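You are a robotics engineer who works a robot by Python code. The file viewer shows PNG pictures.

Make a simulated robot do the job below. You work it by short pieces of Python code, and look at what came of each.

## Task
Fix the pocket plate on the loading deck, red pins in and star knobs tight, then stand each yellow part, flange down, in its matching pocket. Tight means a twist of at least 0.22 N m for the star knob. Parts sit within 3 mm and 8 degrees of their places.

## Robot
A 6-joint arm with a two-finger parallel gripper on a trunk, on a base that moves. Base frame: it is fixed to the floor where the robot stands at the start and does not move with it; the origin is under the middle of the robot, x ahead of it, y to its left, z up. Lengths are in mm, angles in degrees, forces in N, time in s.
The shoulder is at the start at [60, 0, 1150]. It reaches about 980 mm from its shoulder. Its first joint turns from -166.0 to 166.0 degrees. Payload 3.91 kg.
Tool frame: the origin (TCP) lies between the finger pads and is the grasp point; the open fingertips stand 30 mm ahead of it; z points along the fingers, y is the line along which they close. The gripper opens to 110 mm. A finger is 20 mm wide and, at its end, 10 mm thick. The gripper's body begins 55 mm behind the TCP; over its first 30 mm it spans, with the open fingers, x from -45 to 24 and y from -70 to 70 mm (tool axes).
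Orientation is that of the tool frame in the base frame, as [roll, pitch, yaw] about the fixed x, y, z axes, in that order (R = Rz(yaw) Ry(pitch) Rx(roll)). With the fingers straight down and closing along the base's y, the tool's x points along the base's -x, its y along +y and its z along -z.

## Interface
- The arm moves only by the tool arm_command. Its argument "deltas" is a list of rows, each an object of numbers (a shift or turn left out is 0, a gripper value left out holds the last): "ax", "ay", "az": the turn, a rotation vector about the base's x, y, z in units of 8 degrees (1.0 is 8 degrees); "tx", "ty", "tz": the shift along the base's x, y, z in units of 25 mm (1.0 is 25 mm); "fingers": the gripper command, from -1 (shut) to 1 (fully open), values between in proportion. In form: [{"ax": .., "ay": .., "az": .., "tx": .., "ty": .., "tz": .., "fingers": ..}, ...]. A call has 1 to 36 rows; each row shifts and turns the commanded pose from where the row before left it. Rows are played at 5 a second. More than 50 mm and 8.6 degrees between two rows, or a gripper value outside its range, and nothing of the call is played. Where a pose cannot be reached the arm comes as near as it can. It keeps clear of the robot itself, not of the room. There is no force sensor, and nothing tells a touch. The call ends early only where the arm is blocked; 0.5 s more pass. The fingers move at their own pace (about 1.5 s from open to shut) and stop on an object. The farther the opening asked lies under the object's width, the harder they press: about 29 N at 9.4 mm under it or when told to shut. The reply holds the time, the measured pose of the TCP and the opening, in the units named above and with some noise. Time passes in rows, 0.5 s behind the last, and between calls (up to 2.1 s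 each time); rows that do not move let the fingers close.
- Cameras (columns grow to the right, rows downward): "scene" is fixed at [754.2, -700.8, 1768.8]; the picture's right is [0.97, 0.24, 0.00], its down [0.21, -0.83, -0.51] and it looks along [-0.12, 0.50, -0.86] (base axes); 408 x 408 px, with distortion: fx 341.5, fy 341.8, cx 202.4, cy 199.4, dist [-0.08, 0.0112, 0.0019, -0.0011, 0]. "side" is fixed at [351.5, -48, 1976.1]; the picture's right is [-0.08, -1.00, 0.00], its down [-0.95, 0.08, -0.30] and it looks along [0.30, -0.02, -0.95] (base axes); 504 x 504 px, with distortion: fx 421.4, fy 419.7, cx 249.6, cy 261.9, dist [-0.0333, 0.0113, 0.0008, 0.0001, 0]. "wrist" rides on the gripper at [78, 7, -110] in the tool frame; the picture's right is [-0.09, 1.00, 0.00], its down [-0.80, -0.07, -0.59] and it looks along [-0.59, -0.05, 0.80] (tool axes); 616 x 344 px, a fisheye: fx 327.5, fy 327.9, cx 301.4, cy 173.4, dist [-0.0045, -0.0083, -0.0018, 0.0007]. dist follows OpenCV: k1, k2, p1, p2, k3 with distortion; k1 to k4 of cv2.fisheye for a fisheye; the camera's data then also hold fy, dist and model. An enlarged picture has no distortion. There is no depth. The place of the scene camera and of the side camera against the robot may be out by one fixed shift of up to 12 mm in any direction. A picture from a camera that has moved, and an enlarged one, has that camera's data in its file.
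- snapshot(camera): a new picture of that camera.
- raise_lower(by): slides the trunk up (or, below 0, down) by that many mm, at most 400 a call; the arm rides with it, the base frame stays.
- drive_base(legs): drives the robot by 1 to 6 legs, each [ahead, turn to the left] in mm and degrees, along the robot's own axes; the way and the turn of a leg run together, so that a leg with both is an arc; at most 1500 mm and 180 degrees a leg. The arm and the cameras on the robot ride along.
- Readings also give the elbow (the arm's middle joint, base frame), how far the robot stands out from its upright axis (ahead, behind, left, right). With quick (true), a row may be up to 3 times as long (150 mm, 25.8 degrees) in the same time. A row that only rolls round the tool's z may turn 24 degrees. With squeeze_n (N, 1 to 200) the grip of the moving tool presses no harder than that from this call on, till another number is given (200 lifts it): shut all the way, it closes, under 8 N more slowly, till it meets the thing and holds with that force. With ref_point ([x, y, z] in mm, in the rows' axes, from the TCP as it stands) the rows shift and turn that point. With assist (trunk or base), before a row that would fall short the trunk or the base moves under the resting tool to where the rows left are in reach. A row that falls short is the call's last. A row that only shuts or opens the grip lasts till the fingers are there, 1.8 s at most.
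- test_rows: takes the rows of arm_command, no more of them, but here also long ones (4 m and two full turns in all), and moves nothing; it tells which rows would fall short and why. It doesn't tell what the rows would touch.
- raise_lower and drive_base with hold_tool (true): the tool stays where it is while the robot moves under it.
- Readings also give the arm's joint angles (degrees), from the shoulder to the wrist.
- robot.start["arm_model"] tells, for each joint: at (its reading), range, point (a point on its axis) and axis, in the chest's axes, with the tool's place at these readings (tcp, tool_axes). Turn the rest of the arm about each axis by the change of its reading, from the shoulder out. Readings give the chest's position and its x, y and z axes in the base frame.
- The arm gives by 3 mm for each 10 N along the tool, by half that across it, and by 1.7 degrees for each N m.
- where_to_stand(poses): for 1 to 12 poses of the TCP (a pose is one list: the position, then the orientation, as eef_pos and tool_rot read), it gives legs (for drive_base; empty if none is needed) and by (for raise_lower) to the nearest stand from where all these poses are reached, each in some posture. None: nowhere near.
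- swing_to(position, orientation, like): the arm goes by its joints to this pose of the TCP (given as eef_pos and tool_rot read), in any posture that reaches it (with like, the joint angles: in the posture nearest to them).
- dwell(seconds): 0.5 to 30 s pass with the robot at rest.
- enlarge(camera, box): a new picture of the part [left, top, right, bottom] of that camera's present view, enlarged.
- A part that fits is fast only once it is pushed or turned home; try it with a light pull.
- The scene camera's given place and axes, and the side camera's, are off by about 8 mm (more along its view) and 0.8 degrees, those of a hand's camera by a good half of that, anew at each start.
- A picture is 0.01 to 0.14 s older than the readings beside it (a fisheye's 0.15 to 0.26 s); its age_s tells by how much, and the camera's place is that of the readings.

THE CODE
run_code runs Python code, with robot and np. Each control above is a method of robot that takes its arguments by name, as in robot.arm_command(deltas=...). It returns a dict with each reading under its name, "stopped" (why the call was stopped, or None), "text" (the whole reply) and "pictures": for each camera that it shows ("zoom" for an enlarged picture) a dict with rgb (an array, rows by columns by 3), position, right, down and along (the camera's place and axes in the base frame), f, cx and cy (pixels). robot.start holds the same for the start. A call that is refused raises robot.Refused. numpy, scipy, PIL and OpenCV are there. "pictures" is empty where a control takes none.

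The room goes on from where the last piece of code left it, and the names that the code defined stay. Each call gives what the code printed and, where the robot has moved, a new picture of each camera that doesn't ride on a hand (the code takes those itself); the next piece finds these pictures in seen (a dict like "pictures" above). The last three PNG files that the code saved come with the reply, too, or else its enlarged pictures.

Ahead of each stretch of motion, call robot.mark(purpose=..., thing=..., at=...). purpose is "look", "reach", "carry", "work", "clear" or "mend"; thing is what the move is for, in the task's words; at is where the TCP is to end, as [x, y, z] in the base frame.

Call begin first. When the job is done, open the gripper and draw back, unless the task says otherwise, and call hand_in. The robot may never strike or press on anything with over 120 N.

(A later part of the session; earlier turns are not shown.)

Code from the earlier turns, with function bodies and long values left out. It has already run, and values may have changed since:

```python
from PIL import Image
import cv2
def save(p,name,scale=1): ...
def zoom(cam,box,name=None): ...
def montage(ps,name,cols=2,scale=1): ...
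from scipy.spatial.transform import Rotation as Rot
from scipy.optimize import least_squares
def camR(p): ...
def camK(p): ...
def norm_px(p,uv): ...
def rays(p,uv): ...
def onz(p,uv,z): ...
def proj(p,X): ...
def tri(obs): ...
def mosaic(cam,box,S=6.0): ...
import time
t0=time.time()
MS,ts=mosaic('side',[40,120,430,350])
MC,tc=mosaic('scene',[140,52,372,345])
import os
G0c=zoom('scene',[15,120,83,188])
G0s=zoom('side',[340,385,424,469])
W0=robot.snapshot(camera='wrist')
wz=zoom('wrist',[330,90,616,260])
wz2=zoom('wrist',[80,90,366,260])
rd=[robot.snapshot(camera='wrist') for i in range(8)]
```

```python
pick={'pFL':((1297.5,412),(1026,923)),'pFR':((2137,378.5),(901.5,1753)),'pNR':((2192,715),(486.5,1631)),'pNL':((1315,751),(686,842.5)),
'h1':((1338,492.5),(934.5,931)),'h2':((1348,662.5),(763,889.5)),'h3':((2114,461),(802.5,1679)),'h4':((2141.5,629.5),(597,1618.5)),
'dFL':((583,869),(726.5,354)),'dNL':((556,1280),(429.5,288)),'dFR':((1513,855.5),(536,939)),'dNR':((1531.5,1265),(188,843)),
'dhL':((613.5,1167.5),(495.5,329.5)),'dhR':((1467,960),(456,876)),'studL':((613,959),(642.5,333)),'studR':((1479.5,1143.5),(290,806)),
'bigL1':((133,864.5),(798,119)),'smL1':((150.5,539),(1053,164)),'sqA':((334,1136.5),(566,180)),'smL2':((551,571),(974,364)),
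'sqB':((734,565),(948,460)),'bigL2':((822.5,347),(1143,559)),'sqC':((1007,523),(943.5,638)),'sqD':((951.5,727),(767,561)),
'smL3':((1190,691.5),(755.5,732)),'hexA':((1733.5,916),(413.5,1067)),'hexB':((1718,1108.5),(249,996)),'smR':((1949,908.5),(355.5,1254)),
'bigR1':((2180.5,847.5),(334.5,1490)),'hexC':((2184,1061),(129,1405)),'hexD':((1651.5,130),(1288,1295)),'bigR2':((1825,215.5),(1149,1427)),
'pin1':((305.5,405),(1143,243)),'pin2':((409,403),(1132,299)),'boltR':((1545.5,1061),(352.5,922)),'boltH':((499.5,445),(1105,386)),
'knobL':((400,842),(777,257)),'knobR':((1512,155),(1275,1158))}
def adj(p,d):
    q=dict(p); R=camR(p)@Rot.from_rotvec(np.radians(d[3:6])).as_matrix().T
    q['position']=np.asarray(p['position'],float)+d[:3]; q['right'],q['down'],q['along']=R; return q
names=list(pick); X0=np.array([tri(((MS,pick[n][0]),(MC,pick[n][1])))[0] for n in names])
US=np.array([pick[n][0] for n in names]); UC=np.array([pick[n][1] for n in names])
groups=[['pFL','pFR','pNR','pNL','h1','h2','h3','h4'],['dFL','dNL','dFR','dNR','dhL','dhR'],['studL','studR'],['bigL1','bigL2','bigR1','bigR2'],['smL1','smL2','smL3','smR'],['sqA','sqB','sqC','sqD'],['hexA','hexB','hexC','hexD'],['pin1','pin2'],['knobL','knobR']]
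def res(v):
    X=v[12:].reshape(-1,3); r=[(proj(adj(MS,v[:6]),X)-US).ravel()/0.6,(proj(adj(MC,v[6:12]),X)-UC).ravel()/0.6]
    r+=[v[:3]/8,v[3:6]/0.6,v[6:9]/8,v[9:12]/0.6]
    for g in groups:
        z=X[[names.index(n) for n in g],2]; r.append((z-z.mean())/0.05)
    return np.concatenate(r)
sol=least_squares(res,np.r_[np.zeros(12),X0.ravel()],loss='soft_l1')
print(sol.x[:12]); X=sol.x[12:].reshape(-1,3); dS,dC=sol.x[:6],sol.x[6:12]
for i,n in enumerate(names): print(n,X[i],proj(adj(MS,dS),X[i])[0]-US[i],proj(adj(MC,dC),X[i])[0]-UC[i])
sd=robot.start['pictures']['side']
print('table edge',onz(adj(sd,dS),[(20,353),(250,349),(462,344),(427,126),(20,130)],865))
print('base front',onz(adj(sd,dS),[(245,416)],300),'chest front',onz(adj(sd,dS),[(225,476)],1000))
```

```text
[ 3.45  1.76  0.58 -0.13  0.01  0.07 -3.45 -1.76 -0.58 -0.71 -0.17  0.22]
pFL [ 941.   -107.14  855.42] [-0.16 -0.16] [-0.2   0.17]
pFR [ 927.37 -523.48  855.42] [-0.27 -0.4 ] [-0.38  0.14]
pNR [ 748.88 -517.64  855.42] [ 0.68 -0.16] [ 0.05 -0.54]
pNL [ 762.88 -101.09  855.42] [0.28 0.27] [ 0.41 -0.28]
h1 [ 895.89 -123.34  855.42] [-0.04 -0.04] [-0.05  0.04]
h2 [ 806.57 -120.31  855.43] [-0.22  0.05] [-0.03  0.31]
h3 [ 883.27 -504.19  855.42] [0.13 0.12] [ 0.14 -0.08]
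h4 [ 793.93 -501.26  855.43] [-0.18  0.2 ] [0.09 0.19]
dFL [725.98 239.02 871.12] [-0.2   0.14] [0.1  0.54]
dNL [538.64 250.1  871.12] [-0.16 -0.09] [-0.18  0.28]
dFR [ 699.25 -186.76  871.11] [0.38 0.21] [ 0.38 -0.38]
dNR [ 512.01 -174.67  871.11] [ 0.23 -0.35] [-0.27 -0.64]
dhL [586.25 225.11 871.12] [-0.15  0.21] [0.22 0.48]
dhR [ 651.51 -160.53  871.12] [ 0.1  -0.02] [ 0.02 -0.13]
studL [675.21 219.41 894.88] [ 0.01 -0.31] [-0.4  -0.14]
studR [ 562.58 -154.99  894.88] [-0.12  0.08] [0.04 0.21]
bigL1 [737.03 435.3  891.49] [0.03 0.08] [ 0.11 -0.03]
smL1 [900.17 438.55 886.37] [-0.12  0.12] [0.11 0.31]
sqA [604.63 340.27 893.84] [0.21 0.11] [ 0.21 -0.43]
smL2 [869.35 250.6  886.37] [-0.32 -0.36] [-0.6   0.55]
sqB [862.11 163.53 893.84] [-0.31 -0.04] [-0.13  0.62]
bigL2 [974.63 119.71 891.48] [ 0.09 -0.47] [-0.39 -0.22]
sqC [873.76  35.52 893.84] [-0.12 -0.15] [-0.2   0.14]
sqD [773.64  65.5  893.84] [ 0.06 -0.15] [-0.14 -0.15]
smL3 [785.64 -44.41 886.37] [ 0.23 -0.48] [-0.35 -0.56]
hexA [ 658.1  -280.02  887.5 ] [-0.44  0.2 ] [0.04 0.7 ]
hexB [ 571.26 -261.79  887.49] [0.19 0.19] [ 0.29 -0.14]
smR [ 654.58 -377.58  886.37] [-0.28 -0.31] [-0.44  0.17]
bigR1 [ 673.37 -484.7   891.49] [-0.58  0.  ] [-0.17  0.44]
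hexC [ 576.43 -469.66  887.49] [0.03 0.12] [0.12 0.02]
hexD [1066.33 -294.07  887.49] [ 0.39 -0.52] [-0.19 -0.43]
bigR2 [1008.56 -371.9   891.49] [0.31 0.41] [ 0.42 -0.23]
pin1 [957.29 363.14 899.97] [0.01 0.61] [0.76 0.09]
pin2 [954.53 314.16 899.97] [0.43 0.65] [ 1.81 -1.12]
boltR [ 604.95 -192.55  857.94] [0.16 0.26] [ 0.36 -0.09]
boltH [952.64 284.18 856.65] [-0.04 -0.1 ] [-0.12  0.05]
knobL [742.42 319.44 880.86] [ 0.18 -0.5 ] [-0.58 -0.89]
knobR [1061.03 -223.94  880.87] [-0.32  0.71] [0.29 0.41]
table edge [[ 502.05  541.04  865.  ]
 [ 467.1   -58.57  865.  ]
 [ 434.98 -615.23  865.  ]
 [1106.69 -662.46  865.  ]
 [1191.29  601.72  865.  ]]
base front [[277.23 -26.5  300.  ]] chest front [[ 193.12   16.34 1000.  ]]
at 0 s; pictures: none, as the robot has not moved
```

View /workdir/runs/start0/wz.png

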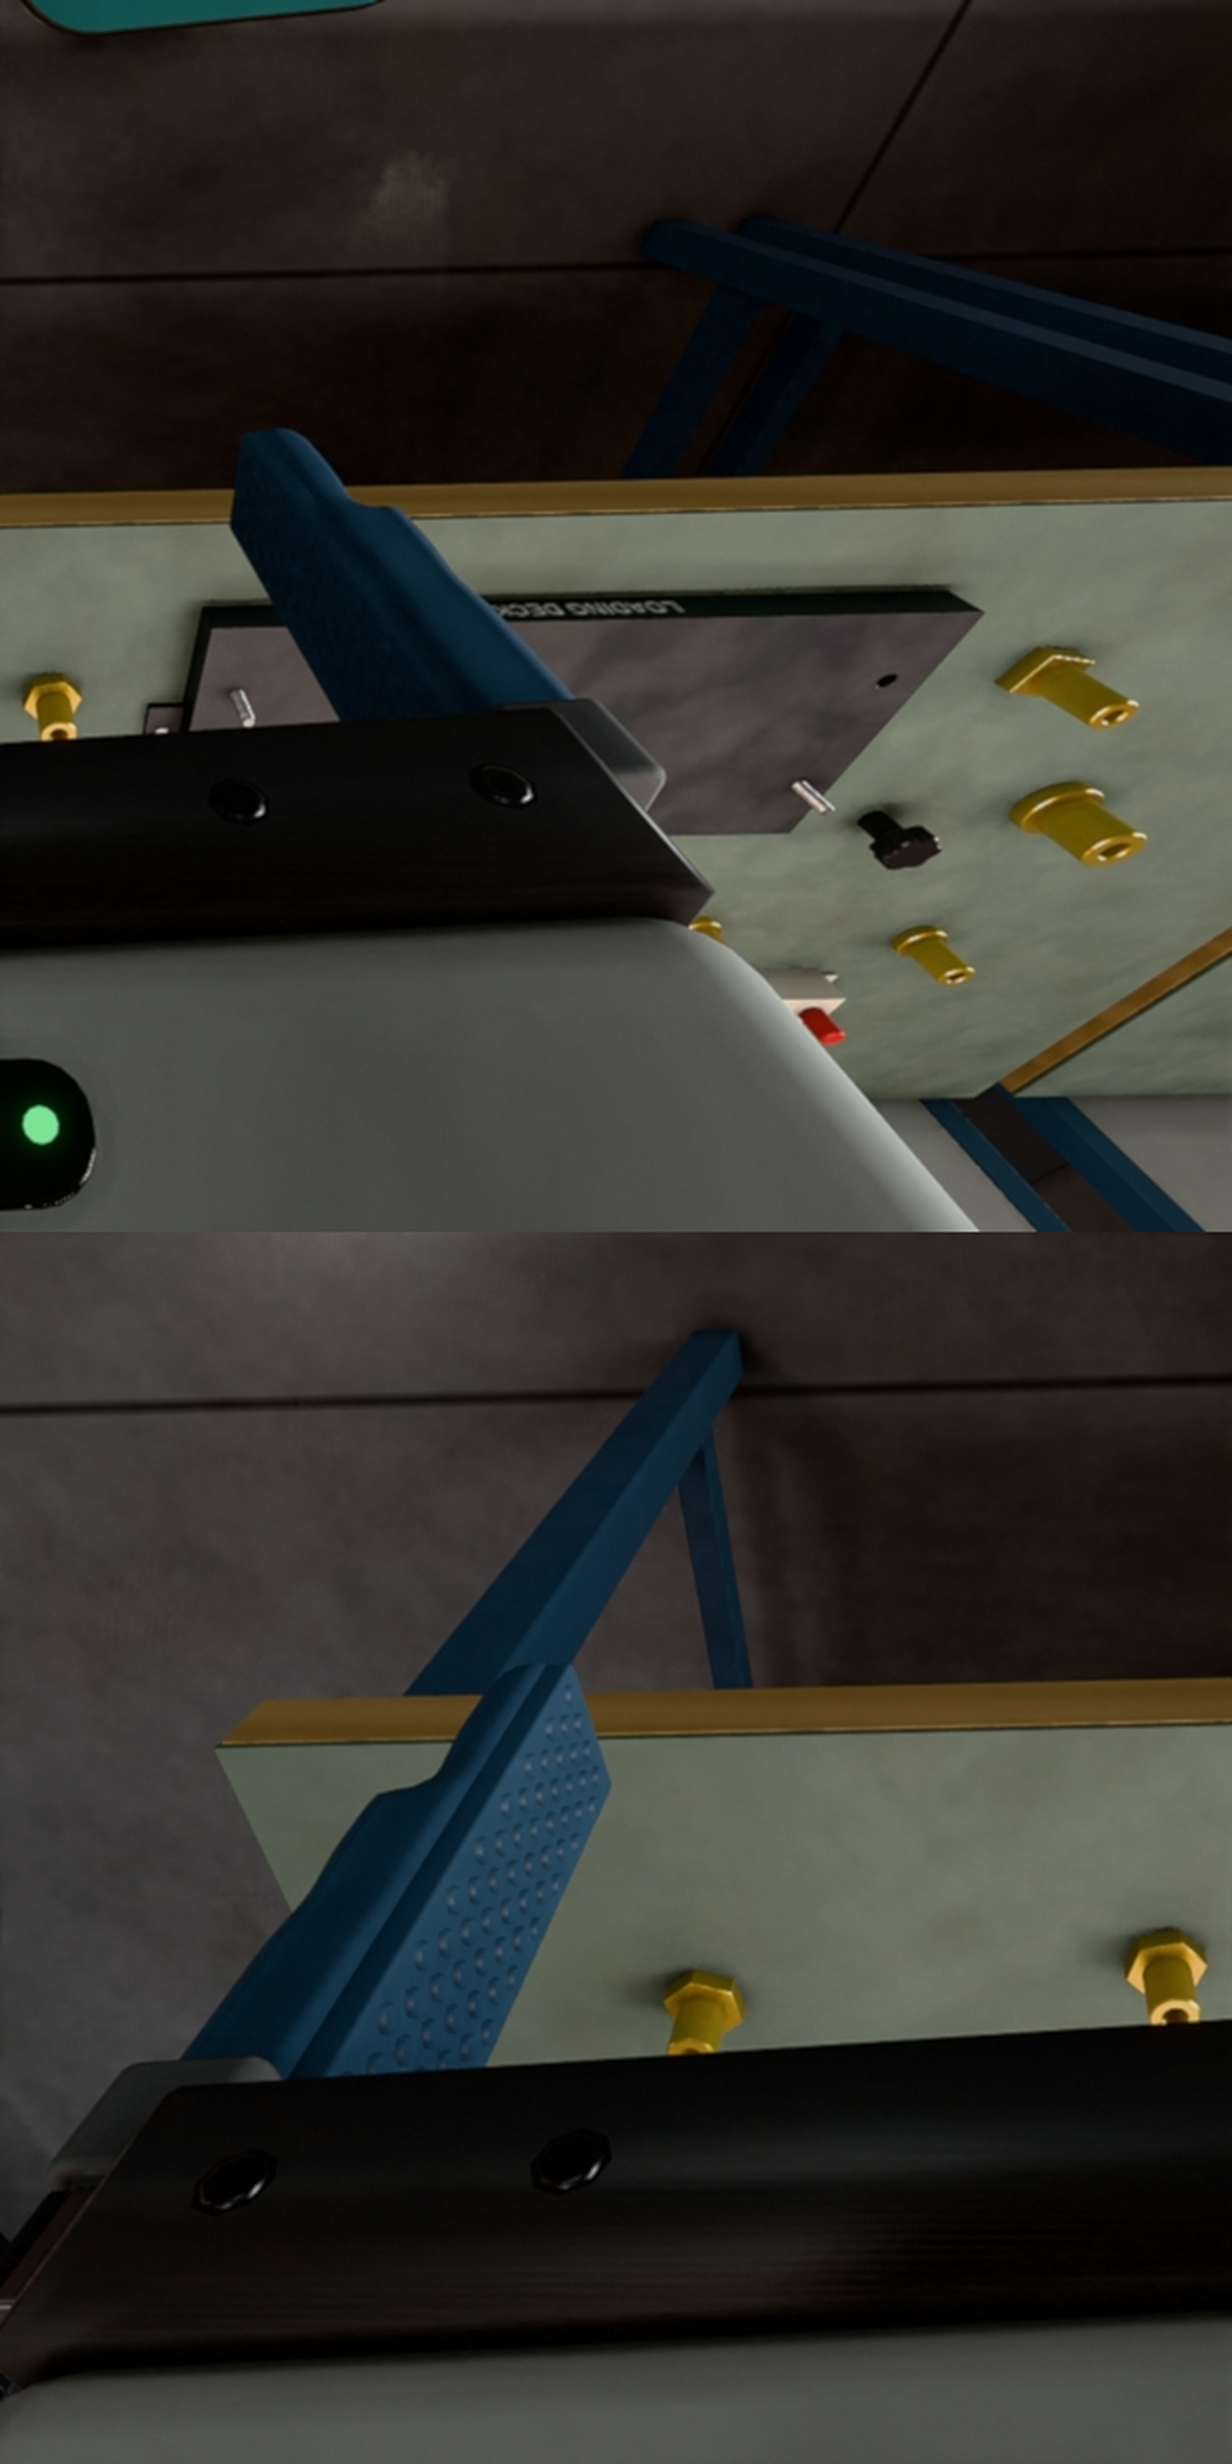

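```python
Cc=zoom('scene',[20,35,130,145]); Cs=zoom('side',[130,324,310,504])
montage([Cc,Cs],'g.png',2,1.5)
for P in ([[1061,-224,900,180,0,180],[957,363,930,180,0,180],[560,0,900,180,0,180]],[[1066,-294,900,180,0,180],[957,363,930,180,0,180],[900,438,900,180,0,180],[560,0,900,180,0,180]]):
    print(robot.where_to_stand(poses=P)['text'])
```

```text
legs: [[0.0, 18.4], [474.3, 0.0], [0.0, -18.4]]
by: -300.0
legs: None
by: None
at 0 s; pictures: scene, side, g.png
```

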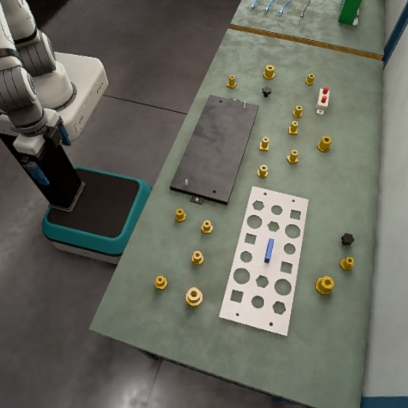

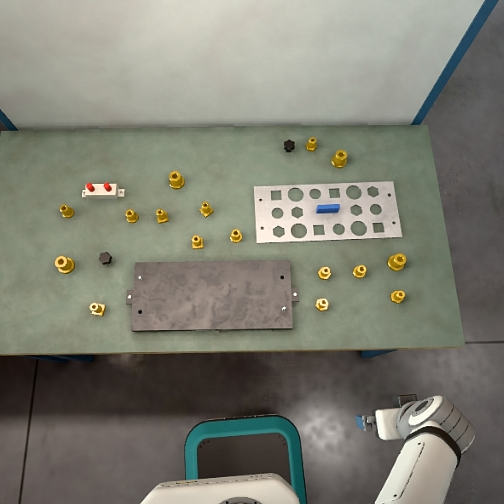

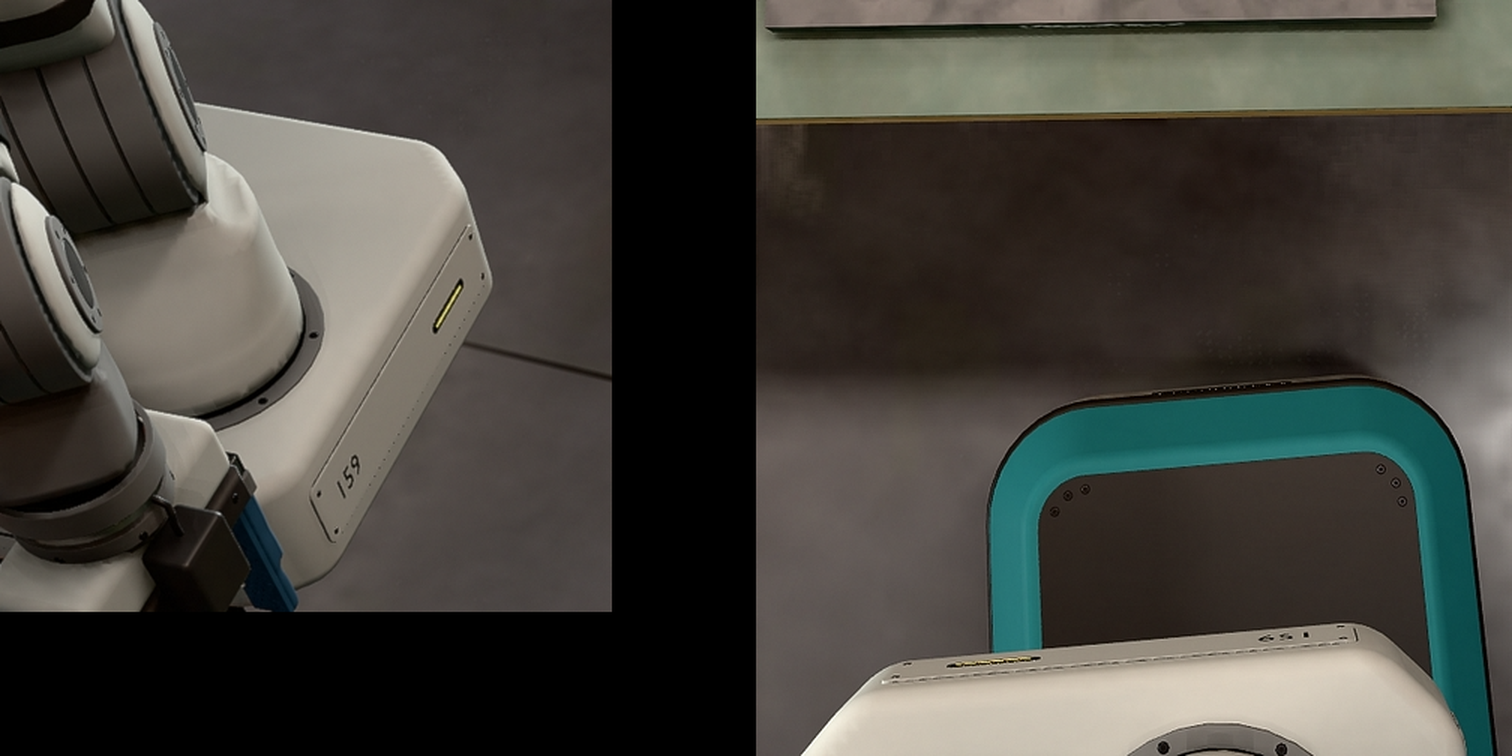

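```python
for a,b in [((470,237),(896,677)),((482,276),(907,663)),((319,494),(1345,637)),((336,531),(1341,626))]:
    print(*tri(((adj(Cc,dC),np.array(a)/1.5),(adj(Cs,dS),(np.array(b)-[756,0])/1.5))))
p0=np.array(robot.start['eef_pos'])
def trow(p): d=(np.array(p)-p0)/25; return [dict(tx=d[0],ty=d[1],tz=d[2])]
for x in (260,280,300,740,780,800,820,830):
    print(x,robot.test_rows(deltas=trow([x,-1,900]))['text'])
```

```text
[179.17 153.6  969.69] [0.05, 0.05]
[179.52 153.78 937.61] [0.44, 0.44]
[179.59 -80.43 970.08] [0.05, 0.05]
[179.2  -80.   937.05] [0.12, 0.12]
260 would fall short: row 1 (row 1: joint 3 at its end (1 is at the shoulder); short by 225.0 mm and 0.0 degrees; no clear posture reaches the last pose from here; it does with the base -100.0 mm ahead and 0.0 to the left; it does with the tool turned by [0.0, 30.0, 0.0] degrees about the base axes; with assist the robot looks for a place from which the rows are in reach)
280 would fall short: row 1 (row 1: joint 3 at its end (1 is at the shoulder); short by 215.0 mm and 0.0 degrees; the last pose is in reach with the trunk moved by -250.0 mm; with assist the robot looks for a place from which the rows are in reach)
300 would fall short: row 1 (row 1: joint 3 at its end (1 is at the shoulder); short by 205.0 mm and 0.0 degrees; the last pose is in reach with the trunk moved by -250.0 mm; with assist the robot looks for a place from which the rows are in reach)
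740 every row is in reach
780 every row is in reach
800 every row is in reach
820 every row is in reach
830 every row is in reach
at 0 s; pictures: scene, side
```

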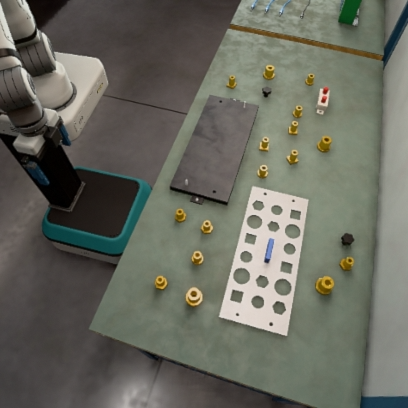

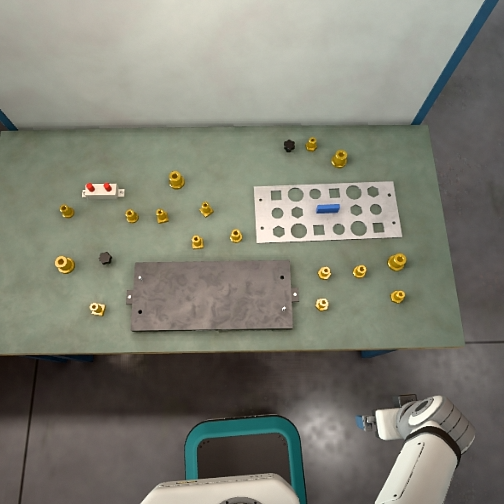

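```python
LOG=[]
def rec(r,tag=''):
    global last
    last=r; LOG.append((tag,{k:v for k,v in r.items() if k not in('pictures','text')}))
    print(tag,'t',r.get('clock'),'pos',r.get('eef_pos'),'rot',r.get('tool_rot'),'w',r.get('grip_width'),'j',r.get('joint angles'),'stop',r.get('stopped'))
    return r
robot.mark(purpose='reach',thing='pocket plate',at=[511,-311,1129])
r=rec(robot.drive_base(legs=[[230,0]]),'drive'); print(r['text']); print(r['pictures'].keys())
w1=robot.snapshot(camera='wrist')['pictures']['wrist']; print({a:b for a,b in w1.items() if a!='rgb'})
save(w1,'w.png',2)
```

```text
drive t 1.9 pos [515.3, -311.2, 1128.9] rot [180.0, -0.1, -179.6] w 110.0 j [54.5, 5.4, 0.0, 124.9, -0.1, 49.7, -54.5] stop None
clock: 1.9
eef_pos: [515.3, -311.2, 1128.9]
tool_rot: [180.0, -0.1, -179.6]
grip_width: 110.0
joint angles: [54.5, 5.4, 0.0, 124.9, -0.1, 49.7, -54.5]
elbow: [336.7, -64.1, 1546.1]
trunk travel left (down, up): [-575.0, 35.0]
robot x, y, heading: [226.6, -0.7, 0.4]
stands out: [341.0, 260.0, 263.0, 381.0]
chest position: [231.0, 0.3, 1149.6]
chest axes: [[1.0, 0.005, -0.0013], [-0.005, 1.0, 0.0], [0.0013, 0.0001, 1.0]]
dict_keys([])
{'position': array([ 438.3, -303.9, 1238.9]), 'right': array([0.08, 1.  , 0.  ]), 'down': array([ 0.8 , -0.07,  0.59]), 'along': array([ 0.59, -0.05, -0.8 ]), 'f': 327.5, 'cx': 301.4, 'cy': 173.4, 'fy': 327.9, 'dist': array([-0.  , -0.01, -0.  ,  0.  ]), 'model': 'fisheye', 'age_s': 0.182}
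at 2 s; pictures: scene, side, w.png
```

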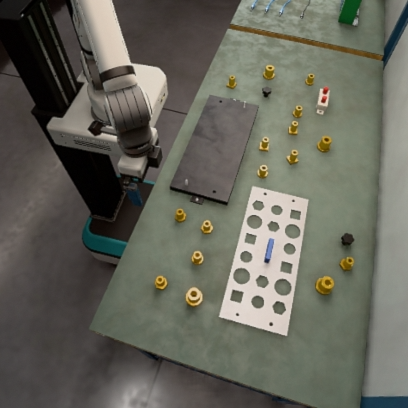

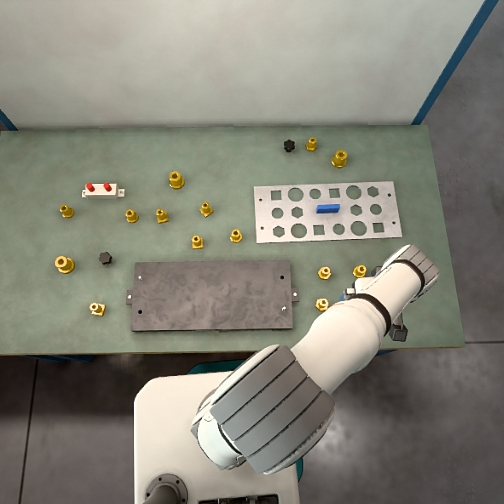

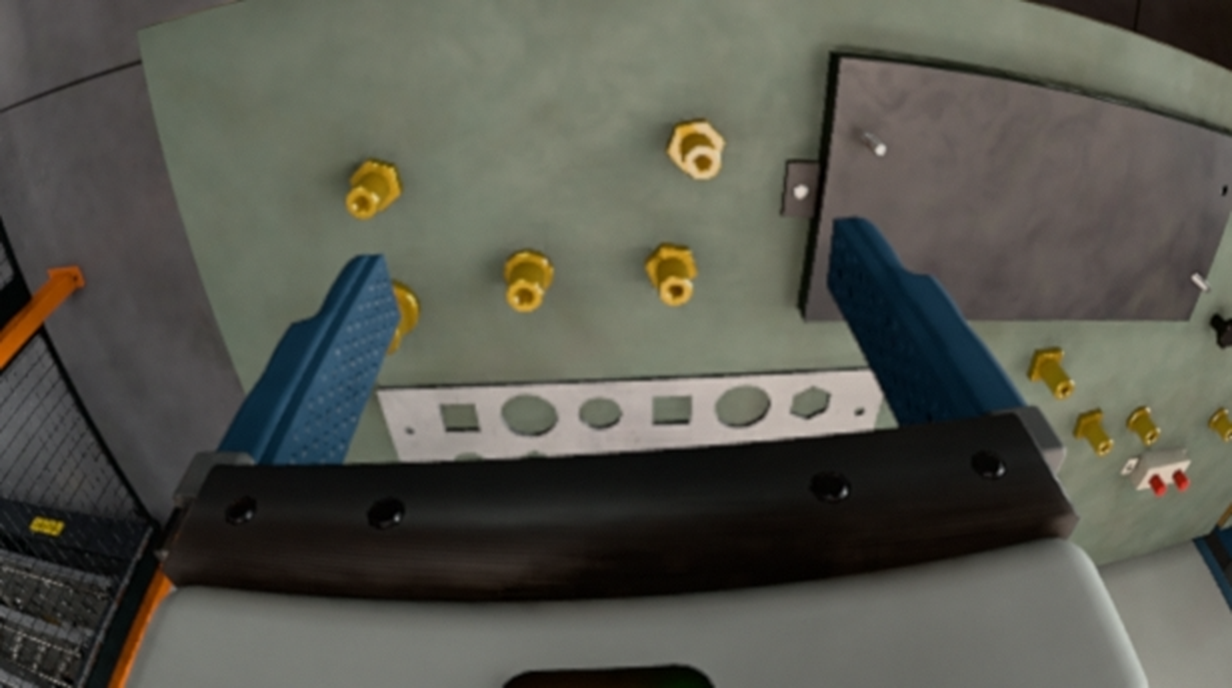

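```python
from scipy.ndimage import map_coordinates, gaussian_filter1d
def wmosaic(S=3,boxes=None):
    base=robot.snapshot(camera='wrist')['pictures']['wrist']
    if boxes is None: boxes=[[0,0,150,150],[0,130,150,280],[120,0,310,190],[300,0,490,190],[120,100,310,290],[300,100,490,290],[466,0,616,150],[466,130,616,280]]
    out={k:v for k,v in base.items() if k!='rgb'}
    out.update(f=base['f']*S,fy=base['fy']*S,cx=(base['cx']+.5)*S-.5,cy=(base['cy']+.5)*S-.5)
    H,W=290*S,616*S; yy,xx=np.mgrid[:H,:W]
    n=norm_px(out,np.c_[xx.ravel(),yy.ravel()]).reshape(H,W,2).astype(np.float32)
    acc=cv2.resize(base['rgb'],None,fx=S,fy=S,interpolation=cv2.INTER_CUBIC)[:H].astype(np.float32)*1e-3; wt=np.full((H,W),1e-3,np.float32)
    for b in boxes:
        p=zoom('wrist',b); u=n[...,0]*p['f']+p['cx']; v=n[...,1]*p['f']+p['cy']; hh,ww=p['rgb'].shape[:2]
        m=np.clip(np.minimum(np.minimum(u,ww-1-u),np.minimum(v,hh-1-v))-2,0,30).astype(np.float32)
        acc+=cv2.remap(p['rgb'].astype(np.float32),u.astype(np.float32),v.astype(np.float32),cv2.INTER_CUBIC)*m[...,None]; wt+=m
    out['rgb']=np.clip(acc/wt[...,None],0,255).astype(np.uint8); out['eef']=np.array(last['eef_pos']); out['rot']=np.array(last['tool_rot']); out['cam']='wrist'
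    return out
t0=time.time(); WM1=wmosaic(); print(time.time()-t0); save(WM1,'w.png')
def toolR(rpy): return Rot.from_euler('xyz',rpy,degrees=True).as_matrix()
for p,r in ((robot.start['pictures']['wrist'],robot.start),(w1,last)):
    R=toolR(r['tool_rot']); print(R.T@(p['position']-np.array(r['eef_pos'])), (camR(p)@R).ravel()*100)
```

```text
15.274009466171265
[  76.3     6.1  -111.83] [ -8.71  99.62   0.03 -80.21  -6.99 -59.31 -59.09  -5.19  80.51]
[  77.14    7.84 -109.87] [ -8.99  99.59  -0.02 -80.05  -7.24 -59.5  -59.26  -5.33  80.37]
at 2 s; pictures: w.png
```

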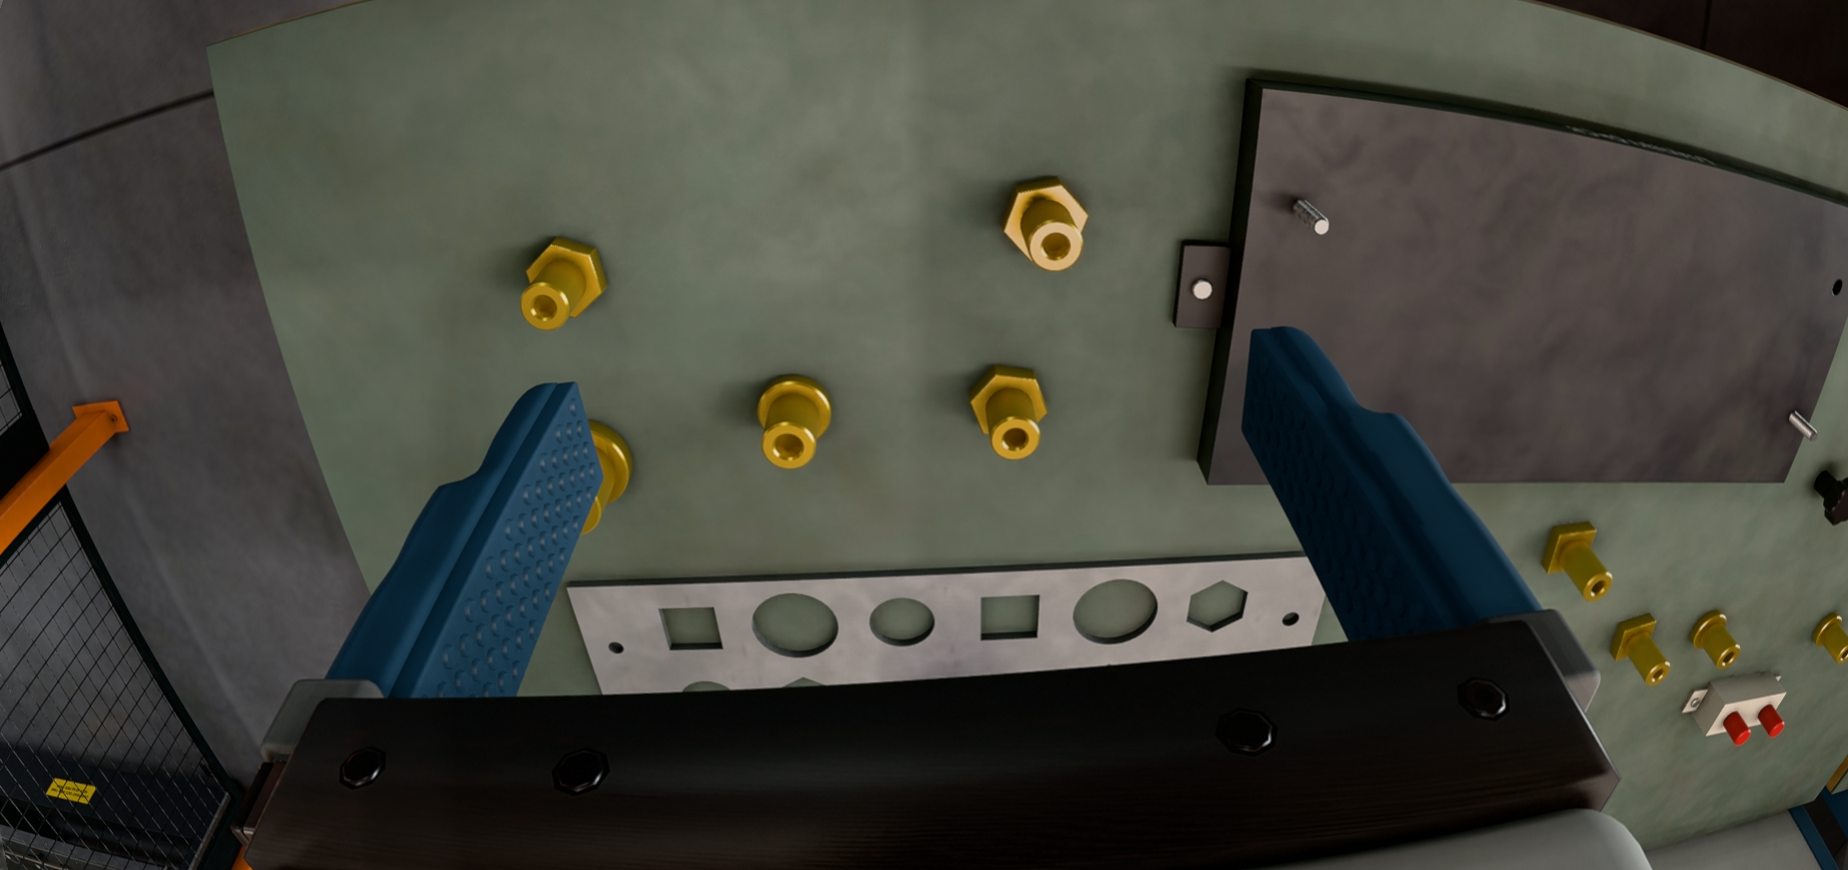

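```python
def outline(shape,size,n=60):
    # points and outward normals in the local frame; size = diameter / across flats / (sx,sy)
    if shape=='round':
        a=np.arange(n)*2*np.pi/n; N=np.c_[np.cos(a),np.sin(a)]; return N*size/2,N
    P=[];N=[]
    if shape=='rect':
        for k in range(4):
            a=k*np.pi/2; nn=np.array([np.cos(a),np.sin(a)]); t=np.array([-nn[1],nn[0]])
            for s in np.linspace(-.46,.46,n//4): P.append(nn*size[k%2]/2+t*s*size[(k+1)%2]); N.append(nn)
        return np.array(P),np.array(N)
    m={'sq':4,'hex':6}[shape]; side=size*np.tan(np.pi/m)
    for k in range(m):
        a=k*2*np.pi/m+(np.pi/6 if m==6 else 0); nn=np.array([np.cos(a),np.sin(a)]); t=np.array([-nn[1],nn[0]])
        for s in np.linspace(-.36,.36,n//m): P.append(nn*size/2+t*s*side); N.append(nn)
    return np.array(P),np.array(N)
def R2(deg): a=np.radians(deg); return np.array([[np.cos(a),-np.sin(a)],[np.sin(a),np.cos(a)]])
def chan(p,ch):
    key='_'+ch
    if key not in p:
        I=p['rgb'].astype(np.float32)
        p[key]={'r':I[...,0],'lum':I.mean(2),'yel':(I[...,0]+I[...,1])/2-I[...,2],'ry':I[...,0]-I[...,2],'red':I[...,0]-I[...,1],'blue':I[...,2]-I[...,0]}[ch]
    return p[key]
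def edge_off(p,img,P,N,z,rng,pol,sig=0.15):
    s=np.arange(-rng-0.6,rng+0.6,0.04); Q=P[:,None,:]+N[:,None,:]*s[None,:,None]
    Z=np.broadcast_to(np.asarray(z,float).reshape(-1,1),Q.shape[:2])
    uv=proj(p,np.c_[Q.reshape(-1,2),Z.ravel()]); prof=map_coordinates(img,[uv[:,1],uv[:,0]],order=1,cval=np.nan).reshape(len(P),-1)
    g=gaussian_filter1d(prof,sig/0.04,axis=1,order=1)/0.04
    g=np.abs(g) if pol==0 else g*pol
    g[:,np.abs(s)>rng]=0; bad=np.isnan(g).any(1); g=np.nan_to_num(g)
    k=g.argmax(1); st=g.max(1); st[bad]=0
    off=np.zeros(len(P))
    for i in range(len(P)):
        a=b=k[i]
        while a>0 and g[i,a-1]>0.6*st[i]: a-=1
        while b<len(s)-1 and g[i,b+1]>0.6*st[i]: b+=1
        w=g[i,a:b+1]-0.6*st[i]; off[i]=(w*s[a:b+1]).sum()/max(w.sum(),1e-9)
    return off,st
def fit_shape(p,ch,c,z,yaw,shape,size,pol,rngs=(3,1.2,0.7),fs=True,fy=True,n=60,sel=None):
    c=np.array(c[:2],float); img=chan(p,ch)
    for rng in rngs:
        P,N=outline(shape,size,n); P=P@R2(yaw).T; N=N@R2(yaw).T
        if sel is not None: m=sel(P+c,N); P,N=P[m],N[m]
        off,st=edge_off(p,img,P+c,N,z,rng,pol); ok=st>0.25*np.percentile(st,60)
        cols=[N[:,0],N[:,1]]
        if fs:
            if shape=='rect': L=N@R2(yaw); cols+=[np.abs(L[:,0])/2,np.abs(L[:,1])/2]
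            else: cols.append(np.full(len(P),.5))
        ny=fy and shape!='round'
        if ny: cols.append(np.radians(1)*(P[:,0]*N[:,1]-P[:,1]*N[:,0]))
        J=np.array(cols).T[ok]; o=off[ok]
        if ok.sum()<6: return None
        x=least_squares(lambda x:J@x-o,np.zeros(J.shape[1]),loss='cauchy',f_scale=max(0.12,rng/6)).x
        c+=x[:2]
        if fs: size=(np.array(size)+x[2:4]) if shape=='rect' else size+x[2]
        if ny: yaw+=x[-1]
    e=J@x-o
    return dict(c=c,size=size,yaw=yaw,rms=float(np.median(np.abs(e))*1.48),inl=float((np.abs(e)<0.3).sum()/len(P)),uv=proj(p,[[*c,z]])[0])
LM={n:X[i].copy() for i,n in enumerate(names)}
pc=np.mean([LM[k] for k in('h1','h2','h3','h4')],0); d=LM['h1']+LM['h2']-LM['h3']-LM['h4']; pyaw=np.degrees(np.arctan2(-d[0],d[1])); print(pc,pyaw)
kinds=[['sq','big','sm','sq','big','hex'],['sm','hex',None,None,'hex','sm'],['hex','big','sq','sm','big','sq']]
SH={'sq':('sq',32),'big':('round',48),'sm':('round',35),'hex':('hex',34)}
PK={}
for i in range(3):
    for j in range(6):
        if kinds[i][j]: PK[f'k{i}{j}']=(kinds[i][j],np.array([(1-i)*57.,(2.5-j)*58.]))
for n,(kd,l) in PK.items():
    out=[]
    for p in (adj(MS,dS),adj(MC,dC)):
        f=fit_shape(p,'r',pc[:2]+R2(pyaw)@l,pc[2],pyaw,*SH[kd],+1,rngs=(4,2,1,.7)); out.append(f)
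    print(n,kd,*[(R2(pyaw).T@(f['c']-pc[:2]),round(f['size'],2),round(f['yaw'],1),round(f['rms'],2)) for f in out])
for n in('h1','h2','h3','h4'):
    for p in (adj(MS,dS),adj(MC,dC)):
        f=fit_shape(p,'r',LM[n],pc[2],pyaw,'round',10,+1,rngs=(2,1,.7)); print(n,R2(pyaw).T@(f['c']-pc[:2]),round(f['size'],2),round(f['rms'],2))
for p in (adj(MS,dS),adj(MC,dC)): print(fit_shape(p,'r',pc,pc[2],pyaw,'rect',(178,417),-1,n=200))
```

```text
[ 844.91 -312.28  855.42] -1.8986971203655318
k00 sq (array([ 57.76, 143.96]), np.float64(31.08), np.float64(-2.0), 0.05) (array([ 57.47, 144.13]), np.float64(31.02), np.float64(-2.0), 0.06)
k01 big (array([57.85, 86.4 ]), np.float64(46.83), np.float64(-1.9), 0.06) (array([57.3 , 86.56]), np.float64(46.68), np.float64(-1.9), 0.05)
k02 sm (array([57.95, 28.89]), np.float64(34.93), np.float64(-1.9), 0.06) (array([57.28, 29.02]), np.float64(34.74), np.float64(-1.9), 0.04)
k03 sq (array([ 57.94, -28.68]), np.float64(31.13), np.float64(-1.9), 0.05) (array([ 57.27, -28.53]), np.float64(30.98), np.float64(-1.9), 0.03)
k04 big (array([ 57.89, -86.21]), np.float64(46.91), np.float64(-1.9), 0.06) (array([ 57.41, -86.2 ]), np.float64(46.84), np.float64(-1.9), 0.04)
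k05 hex (array([  57.81, -143.84]), np.float64(33.12), np.float64(-1.9), 0.04) (array([  57.45, -143.88]), np.float64(33.0), np.float64(-1.9), 0.03)
k10 sm (array([  0.25, 144.04]), np.float64(34.86), np.float64(-1.9), 0.04) (array([ -0.16, 144.11]), np.float64(34.77), np.float64(-1.9), 0.05)
k11 hex (array([ 0.27, 86.51]), np.float64(33.06), np.float64(-2.0), 0.04) (array([-0.21, 86.53]), np.float64(32.9), np.float64(-2.0), 0.04)
k14 hex (array([  0.22, -86.17]), np.float64(33.05), np.float64(-1.9), 0.05) (array([ -0.25, -86.15]), np.float64(33.01), np.float64(-1.8), 0.04)
k15 sm (array([   0.22, -143.78]), np.float64(34.89), np.float64(-1.9), 0.05) (array([  -0.16, -143.86]), np.float64(34.81), np.float64(-1.9), 0.04)
k20 hex (array([-57.29, 144.07]), np.float64(32.99), np.float64(-2.0), 0.04) (array([-57.76, 144.09]), np.float64(32.94), np.float64(-2.0), 0.04)
k21 big (array([-57.31,  86.52]), np.float64(46.8), np.float64(-1.9), 0.05) (array([-57.8 ,  86.51]), np.float64(46.69), np.float64(-1.9), 0.03)
k22 sq (array([-57.3 ,  28.94]), np.float64(31.09), np.float64(-1.9), 0.05) (array([-57.83,  28.98]), np.float64(30.96), np.float64(-1.9), 0.04)
k23 sm (array([-57.32, -28.57]), np.float64(34.88), np.float64(-1.9), 0.05) (array([-57.84, -28.6 ]), np.float64(34.75), np.float64(-1.9), 0.06)
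k24 big (array([-57.36, -86.14]), np.float64(46.83), np.float64(-1.9), 0.04) (array([-57.82, -86.18]), np.float64(46.73), np.float64(-1.9), 0.05)
k25 sq (array([ -57.36, -143.72]), np.float64(31.1), np.float64(-1.9), 0.06) (array([ -57.75, -143.85]), np.float64(31.0), np.float64(-1.8), 0.03)
h1 [ 44.9  190.63] 9.0 0.05
h1 [ 44.56 190.79] 8.85 0.05
h2 [-44.42 190.66] 10.37 0.05
h2 [-44.85 190.74] 10.18 0.05
h3 [  44.9  -190.46] 10.43 0.06
h3 [  44.54 -190.56] 10.32 0.03
h4 [ -44.47 -190.36] 9.05 0.06
h4 [ -44.83 -190.55] 8.93 0.04
{'c': array([ 845.2 , -312.17]), 'size': array([178.84, 416.87]), 'yaw': np.float64(-1.9174935849864159), 'rms': 0.08004874857356582, 'inl': 1.0, 'uv': array([1735.86,  559.97])}
{'c': array([ 844.71, -312.14]), 'size': array([178.87, 417.3 ]), 'yaw': np.float64(-1.899770183818633), 'rms': 0.06097550270444573, 'inl': 1.0, 'uv': array([ 780.38, 1243.94])}
at 2 s; pictures: none, as the robot has not moved
```

```python
PICS={'MS':MS,'MC':MC,'W1':WM1,'W0a':wz,'W0b':wz2}
MS['cam']='side'; MC['cam']='scene'; wz['cam']=wz2['cam']='wrist'
POSEID={'W1':'W1','W0a':'W0','W0b':'W0'}
OBS={}
for n in names:
    sg=0.5 if n[:3] not in('pin','kno') else 1.2
    OBS['MS',n]=(np.array(pick[n][0],float),sg); OBS['MC',n]=(np.array(pick[n][1],float),sg)
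PL={n:(kd,np.array([(1-int(n[1]))*57.6,(2.5-int(n[2]))*57.6])) for n,(kd,l) in PK.items()}
SH={'sq':('sq',31),'big':('round',46.8),'sm':('round',34.8),'hex':('hex',33),'hs':('round',9),'hp':('round',10.3)}
PL.update(h1=('hs',np.array([44.7,190.6])),h2=('hp',np.array([-44.7,190.6])),h3=('hp',np.array([44.7,-190.6])),h4=('hs',np.array([-44.7,-190.6])))
for n,(kd,l) in PL.items(): LM[n]=np.r_[pc[:2]+R2(pyaw)@l,pc[2]]
CAL={'side':dS.copy(),'scene':dC.copy(),'wrist':np.zeros(6)}; PN={}
def wadj(p,d):
    R=camR(p); return adj(p,np.r_[R.T@d[:3],R.T@d[3:]])
def cal(p,pid=None,C=None,P=None):
    C=C or CAL; P=PN if P is None else P
    if p['cam']!='wrist': return adj(p,C[p['cam']])
    q=wadj(p,C['wrist'])
    if pid in POSEID and POSEID[pid] in P: q=adj(q,P[POSEID[pid]])
    return q
def auto_plate(pid,which,rngs=(2,1,.7),sg=0.2):
    p=PICS[pid]; chan(p,'r'); q=cal(p,pid)
    for n in which:
        kd=PL[n][0]; f=fit_shape(q,'r',LM[n],LM[n][2],pyaw,*SH[kd],+1,rngs=rngs)
        if f and f['inl']>0.8 and abs(f['size']-SH[kd][1])<0.8: OBS[pid,n]=(f['uv'],sg)
        else: print('miss',pid,n,f and (f['inl'],f['size']))
auto_plate('MS',PL); auto_plate('MC',PL)
for pid in('MS','MC'):
    for n in('dhL','dhR'):
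        f=fit_shape(cal(PICS[pid]),'lum',LM[n],LM[n][2],0,'round',11,+1,rngs=(2,1,.7)); print(pid,n,f); OBS[pid,n]=(f['uv'],0.25)
for n,uv in dict(hexC=(544.5,305.5),hexB=(1056,246),smR=(789,444.5),hexA=(1016.5,438),studR=(1322.5,227),boltR=(1202.5,289.5),dNR=(1262.5,87.5),dFR=(1207,484),dFL=(1784,482),dhL=(1837.5,287.5),sqD=(1598.5,585.5),sqC=(1657,671),sqB=(1727.5,657),pNR=(567,586),h4=(616,648),h2=(1290.5,618.5)).items(): OBS['W1',n]=(np.array(uv,float),0.8)
for n,uv in dict(dNR=(213,628),dNL=(984,611),dFL=(790,832),dhL=(886.5,681),sqA=(1114,713),bigL1=(1115,848.5),smL1=(956,975),studR=(248,722)).items(): OBS['W0a',n]=(np.array(uv,float)/2-0.25,0.8)
groups[0]=groups[0]+list(PK)
EXTRA=[]
def bundle(show=True):
    global CAL,PN
    ln=sorted({n for _,n in OBS}); pids=sorted({POSEID[p] for p,_ in OBS if p in POSEID}); o0=18+6*len(pids)
    by={}
    for (p,n),(uv,sg) in OBS.items(): by.setdefault(p,[]).append((ln.index(n),uv,sg))
    by={p:(np.array([a[0] for a in v]),np.array([a[1] for a in v]),np.array([a[2] for a in v])) for p,v in by.items()}
    gi=[[ln.index(n) for n in g if n in ln] for g in groups]
    def un(v): return {'side':v[:6],'scene':v[6:12],'wrist':v[12:18]},{k:v[18+6*i:24+6*i] for i,k in enumerate(pids)},v[o0:].reshape(-1,3)
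    def res(v):
        C,P,X=un(v); r=[]
        for p,(ix,uv,sg) in by.items():
            e=((proj(cal(PICS[p],p,C,P),X[ix])-uv)/sg[:,None]).ravel(); r.append(np.sign(e)*np.sqrt(2*(np.sqrt(1+(e/1.5)**2)-1))*1.5)
        r+=[v[:3]/8,v[3:6]/0.6,v[6:9]/8,v[9:12]/0.6,v[12:15]/3,v[15:18]/0.35]
        for k in pids: r+=[P[k][:3]/0.5,P[k][3:]/0.1]
        for g in gi: r.append((X[g,2]-X[g,2].mean())/0.04)
        for fn in EXTRA: r.append(np.atleast_1d(fn(C,P,dict(zip(ln,X)))))
        return np.concatenate(r)
    v0=np.concatenate([CAL['side'],CAL['scene'],CAL['wrist']]+[PN.get(k,np.zeros(6)) for k in pids]+[LM[n] for n in ln])
    s=least_squares(res,v0,method='lm'); CAL,PN,X=un(s.x); LM.update(dict(zip(ln,X)))
    cov=np.linalg.inv(s.jac.T@s.jac); sd=np.sqrt(np.diag(cov))
    if show:
        for i,k in enumerate(CAL): print(k,CAL[k],sd[6*i:6*i+6])
        for k in PN: print(k,PN[k])
        for p,(ix,uv,sg) in by.items():
            e=np.linalg.norm(proj(cal(PICS[p],p),X[ix])-uv,axis=1); print(p,len(e),'med',np.median(e).round(2),'worst',ln[ix[e.argmax()]],e.max().round(2))
        for n in('h1','h4','dhL','dhR','studL','studR'):
            if n in ln: i=ln.index(n); print(n,LM[n],sd[o0+3*i:o0+3*i+3])
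bundle()
auto_plate('W1',['k20','k21','k22','k23','k24','k25','h2','h4'],sg=0.3); bundle()
```

```text
MS dhL {'c': array([586.4 , 225.08]), 'size': np.float64(11.003461638681065), 'yaw': 0, 'rms': 0.06161512019036384, 'inl': 1.0, 'uv': array([ 613.42, 1167.36])}
MS dhR {'c': array([ 651.77, -160.47]), 'size': np.float64(11.07914825906939), 'yaw': 0, 'rms': 0.06217843687167262, 'inl': 1.0, 'uv': array([1466.92,  959.45])}
MC dhL {'c': array([586.01, 225.58]), 'size': np.float64(10.620381963397099), 'yaw': 0, 'rms': 0.0958807922606526, 'inl': 1.0, 'uv': array([495.5 , 329.38])}
MC dhR {'c': array([ 651.42, -160.44]), 'size': np.float64(10.754290479081439), 'yaw': 0, 'rms': 0.10591587365782126, 'inl': 1.0, 'uv': array([455.88, 875.68])}
side [ 2.65 13.28  6.53 -0.18  0.05  0.12] [3.07 3.2  4.28 0.04 0.06 0.21]
scene [ 5.   -2.54  2.04 -0.78 -0.09  0.31] [3.58 3.63 3.52 0.05 0.05 0.21]
wrist [-1.57 -1.48  0.41  0.2   0.25  0.06] [2.66 2.72 2.7  0.12 0.14 0.18]
W0 [ 0.2   0.11 -0.06  0.   -0.06 -0.06]
W1 [-0.23 -0.16  0.02  0.02  0.07  0.07]
MS 54 med 0.18 worst bigR1 1.22
MC 54 med 0.23 worst pin2 1.73
W1 16 med 1.02 worst sqC 153.34
W0a 8 med 0.57 worst studR 1.15
h1 [ 904.83 -113.77  839.83] [3.79 3.36 3.91]
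h4 [ 801.55 -499.1   839.83] [3.39 3.2  3.91]
dhL [588.85 240.85 855.81] [3.5  4.07 3.84]
dhR [ 655.93 -151.96  855.8 ] [3.04 2.96 3.84]
studL [679.47 235.12 879.91] [3.65 4.09 3.76]
studR [ 565.3  -146.42  879.91] [2.89 2.9  3.76]
miss W1 k24 (0.9833333333333333, np.float64(47.61160346794997))
side [ 1.36 14.07  6.49 -0.21  0.    0.09] [3.05 3.19 4.26 0.04 0.06 0.21]
scene [ 5.18 -2.67  2.92 -0.81 -0.05  0.29] [3.53 3.62 3.51 0.04 0.05 0.21]
wrist [-1.65 -1.42  0.6   0.29  0.28  0.07] [2.66 2.72 2.7  0.11 0.13 0.18]
W0 [ 0.21  0.11 -0.06 -0.   -0.07 -0.08]
W1 [-0.24 -0.16  0.02  0.02  0.09  0.09]
MS 54 med 0.18 worst hexA 1.38
MC 54 med 0.21 worst pin2 1.78
W1 21 med 0.58 worst sqC 154.27
W0a 8 med 0.58 worst studR 1.22
h1 [ 904.77 -113.92  839.43] [3.77 3.34 3.91]
h4 [ 801.26 -499.51  839.42] [3.36 3.19 3.91]
dhL [588.63 241.05 855.47] [3.49 4.06 3.84]
dhR [ 655.61 -151.98  855.46] [3.02 2.95 3.84]
studL [679.31 235.28 879.58] [3.64 4.07 3.76]
studR [ 564.88 -146.32  879.59] [2.87 2.89 3.76]
at 2 s; pictures: none, as the robot has not moved
```

```python
OBS['W1','smL2']=OBS['W1','sqB']; OBS['W1','sqB']=OBS.pop(('W1','sqC'))
bundle(False); auto_plate('W1',['k20','k21','k22','k23','k24','k25','h2','h4'],sg=0.3); bundle()
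print(np.linalg.norm(LM['h1']-LM['h4']),np.linalg.norm(LM['studL']-LM['studR']),np.linalg.norm(LM['h2']-LM['h3']),np.linalg.norm(LM['dhL']-LM['dhR']))
```

```text
side [ 1.23 14.6   7.04 -0.21  0.    0.11] [3.05 3.19 4.26 0.04 0.06 0.21]
scene [ 5.62 -2.49  3.25 -0.81 -0.06  0.31] [3.53 3.62 3.51 0.04 0.05 0.21]
wrist [-1.75 -1.53  0.68  0.29  0.33  0.05] [2.66 2.72 2.7  0.11 0.13 0.18]
W0 [ 0.23  0.15 -0.08 -0.01 -0.06 -0.09]
W1 [-0.25 -0.19  0.04  0.04  0.08  0.1 ]
MS 54 med 0.18 worst smR 1.37
MC 54 med 0.22 worst pin2 1.8
W1 22 med 0.58 worst sqB 3.25
W0a 8 med 0.59 worst studR 1.37
h1 [ 905.19 -113.18  838.97] [3.76 3.34 3.91]
h4 [ 801.71 -499.12  838.97] [3.36 3.19 3.91]
dhL [588.65 242.   855.02] [3.5  4.05 3.84]
dhR [ 655.82 -151.35  855.01] [3.02 2.95 3.84]
studL [679.43 236.27 879.12] [3.65 4.07 3.76]
studR [ 565.   -145.73  879.13] [2.87 2.89 3.76]
399.5722416671745 398.7671222383866 399.76957425998745 399.0476949926587
at 2 s; pictures: none, as the robot has not moved
```

```python
from scipy.spatial.transform import Slerp
RD=toolR([180,0,180])
def Rz(d): return Rot.from_euler('z',d,degrees=True).as_matrix()
def Rt(psi,tilt=0): return Rz(psi)@Rot.from_euler('y',-tilt,degrees=True).as_matrix()@RD   # tilt>0: fingers point away from the hand camera's side
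def fing(w): return float(np.clip(w/55-1,-1,1))
CMD={'p':np.array([514.8,-310.5,1129.0]),'R':Rt(0.33)}
ERR=[]
def plan(wps,R1=None,rad=40,vmax=42,acc=14,rot=(0,1),vend=None,vstart=None,wmax=8.2):
    P=[CMD['p'].copy()]+[np.array(w,float) for w in wps]; pts=[P[0]]
    for i in range(1,len(P)-1):
        a,b,c=P[i-1],P[i],P[i+1]; la,lb=np.linalg.norm(b-a),np.linalg.norm(c-b)
        ra=min(rad,la*(0.5 if i>1 else 0.6)); rb=min(rad*1.5,lb*(0.5 if i<len(P)-2 else 0.6))
        if i==len(P)-2 and i>1: ra=min(rad*1.5,la*.5); rb=min(rad,lb*.6)
        s0=b+(a-b)/max(la,1e-9)*ra; s1=b+(c-b)/max(lb,1e-9)*rb
        for t in np.linspace(0,1,25): pts.append((1-t)**2*s0+2*t*(1-t)*b+t*t*s1)
    pts.append(P[-1]); pts=np.array(pts); s=np.r_[0,np.cumsum(np.linalg.norm(np.diff(pts,axis=0),axis=1)+1e-9)]; L=s[-1]
    R0=CMD['R']; R1=R0 if R1 is None else R1; rv=Rot.from_matrix(R1@R0.T).as_rotvec(); ang=np.degrees(np.linalg.norm(rv))
    ss=np.linspace(0,L,600); a,b=rot
    a=a*L if 0<=a<=1 else a; b=b*L if 0<=b<=1 else L+b
    w=np.clip(np.minimum(ss-a,b-ss)/max(0.2*(b-a),1e-9),0,1); u=np.cumsum(w); u/=max(u[-1],1e-9)
    v=np.minimum(vmax,wmax/np.maximum(np.gradient(u,ss)*ang,1e-9))
    if vend: v[ss>L-vend[0]]=np.minimum(v[ss>L-vend[0]],vend[1])
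    if vstart: v[ss<vstart[0]]=np.minimum(v[ss<vstart[0]],vstart[1])
    ds=ss[1]; v[0]=v[-1]=min(2,v[0],v[-1])
    for i in range(1,600): v[i]=min(v[i],np.sqrt(v[i-1]**2+2*acc*ds))
    for i in range(598,-1,-1): v[i]=min(v[i],np.sqrt(v[i+1]**2+2*acc*ds))
    t=np.r_[0,np.cumsum(2*ds/(v[1:]+v[:-1]))]; n=int(np.ceil(t[-1])); sk=np.interp(np.arange(1,n+1)*t[-1]/n,t,ss)
    return [(np.array([np.interp(x,s,pts[:,k]) for k in range(3)]),Rot.from_rotvec(rv*np.interp(x,ss,u)).as_matrix()@R0) for x in sk]
def torows(poses,f=None):
    rows=[]; p,R=CMD['p'],CMD['R']
    for i,(q,S) in enumerate(poses):
        d=(q-p)/25; a=np.degrees(Rot.from_matrix(S@R.T).as_rotvec())/8
        row=dict(tx=d[0],ty=d[1],tz=d[2],ax=a[0],ay=a[1],az=a[2]); row={k:round(float(x),6) for k,x in row.items()}
        if f and i in f: row['fingers']=f[i]
        rows.append(row); p,R=q,S
    return rows
def play(poses,f=None,tag='',test=True,**kw):
    rows=torows(poses,f)
    for k in range(0,len(rows),36):
        ch=rows[k:k+36]
        if test:
            t=robot.test_rows(deltas=ch)['text']
            if 'every row is in reach' not in t: raise RuntimeError(t)
        r=robot.arm_command(deltas=ch,**kw); CMD['p'],CMD['R']=poses[k+len(ch)-1]
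        global last; last=r; e=np.array(r['eef_pos'])-CMD['p']; er=np.degrees(Rot.from_matrix(toolR(r['tool_rot'])@CMD['R'].T).as_rotvec())
        wp=r['pictures'].get('wrist')
        LOG.append((tag,dict(cmd=(CMD['p'].copy(),CMD['R'].copy()),wp=wp and {a:b for a,b in wp.items() if a!='rgb'},**{a:b for a,b in r.items() if a not in('pictures','text')}))); ERR.append(np.r_[e,er])
        print(tag,len(ch),'rows t',r['clock'],'cmd',CMD['p'],'err',e,er,'w',r['grip_width'],'j',[r['joint angles'][i] for i in(0,3,6)],r['stopped'] or '')
        if r['stopped']: raise RuntimeError(r['text'])
    return r
hs=[((1681,522),(818,1158)),((1814,517),(796,1278)),((1815,539),(765,1274)),((1683,545),(791,1156))]
H=np.array([tri(((cal(MS),a),(cal(MC),b)))[0] for a,b in hs]); print(H,H.mean(0))
pc=np.mean([LM[k] for k in PL],0); print(pc)
tgt=np.array([pc[0],pc[1],985.])
robot.mark(purpose='reach',thing='pocket plate',at=tgt.round().tolist())
r=play(plan([tgt+[-60,0,60],tgt],Rt(88.2),rad=80),{0:fing(50)},'hover'); print(r['pictures'].keys())
WM2=wmosaic(); save(WM2,'w.png')
```

```text
[[ 860.3  -273.91  874.01]
 [ 858.03 -337.26  876.02]
 [ 845.62 -337.18  874.28]
 [ 848.7  -274.23  871.19]] [ 853.16 -305.65  873.87]
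[ 853.44 -306.09  838.98]
hover 15 rows t 5.4 cmd [ 853.44 -306.09  985.  ] err [-2.14 -0.01  1.3 ] [-0.2  -0.09 -0.1 ] w 49.8 j [28.9, 79.7, -116.5] 
dict_keys([])
at 5 s; pictures: scene, side, w.png
```

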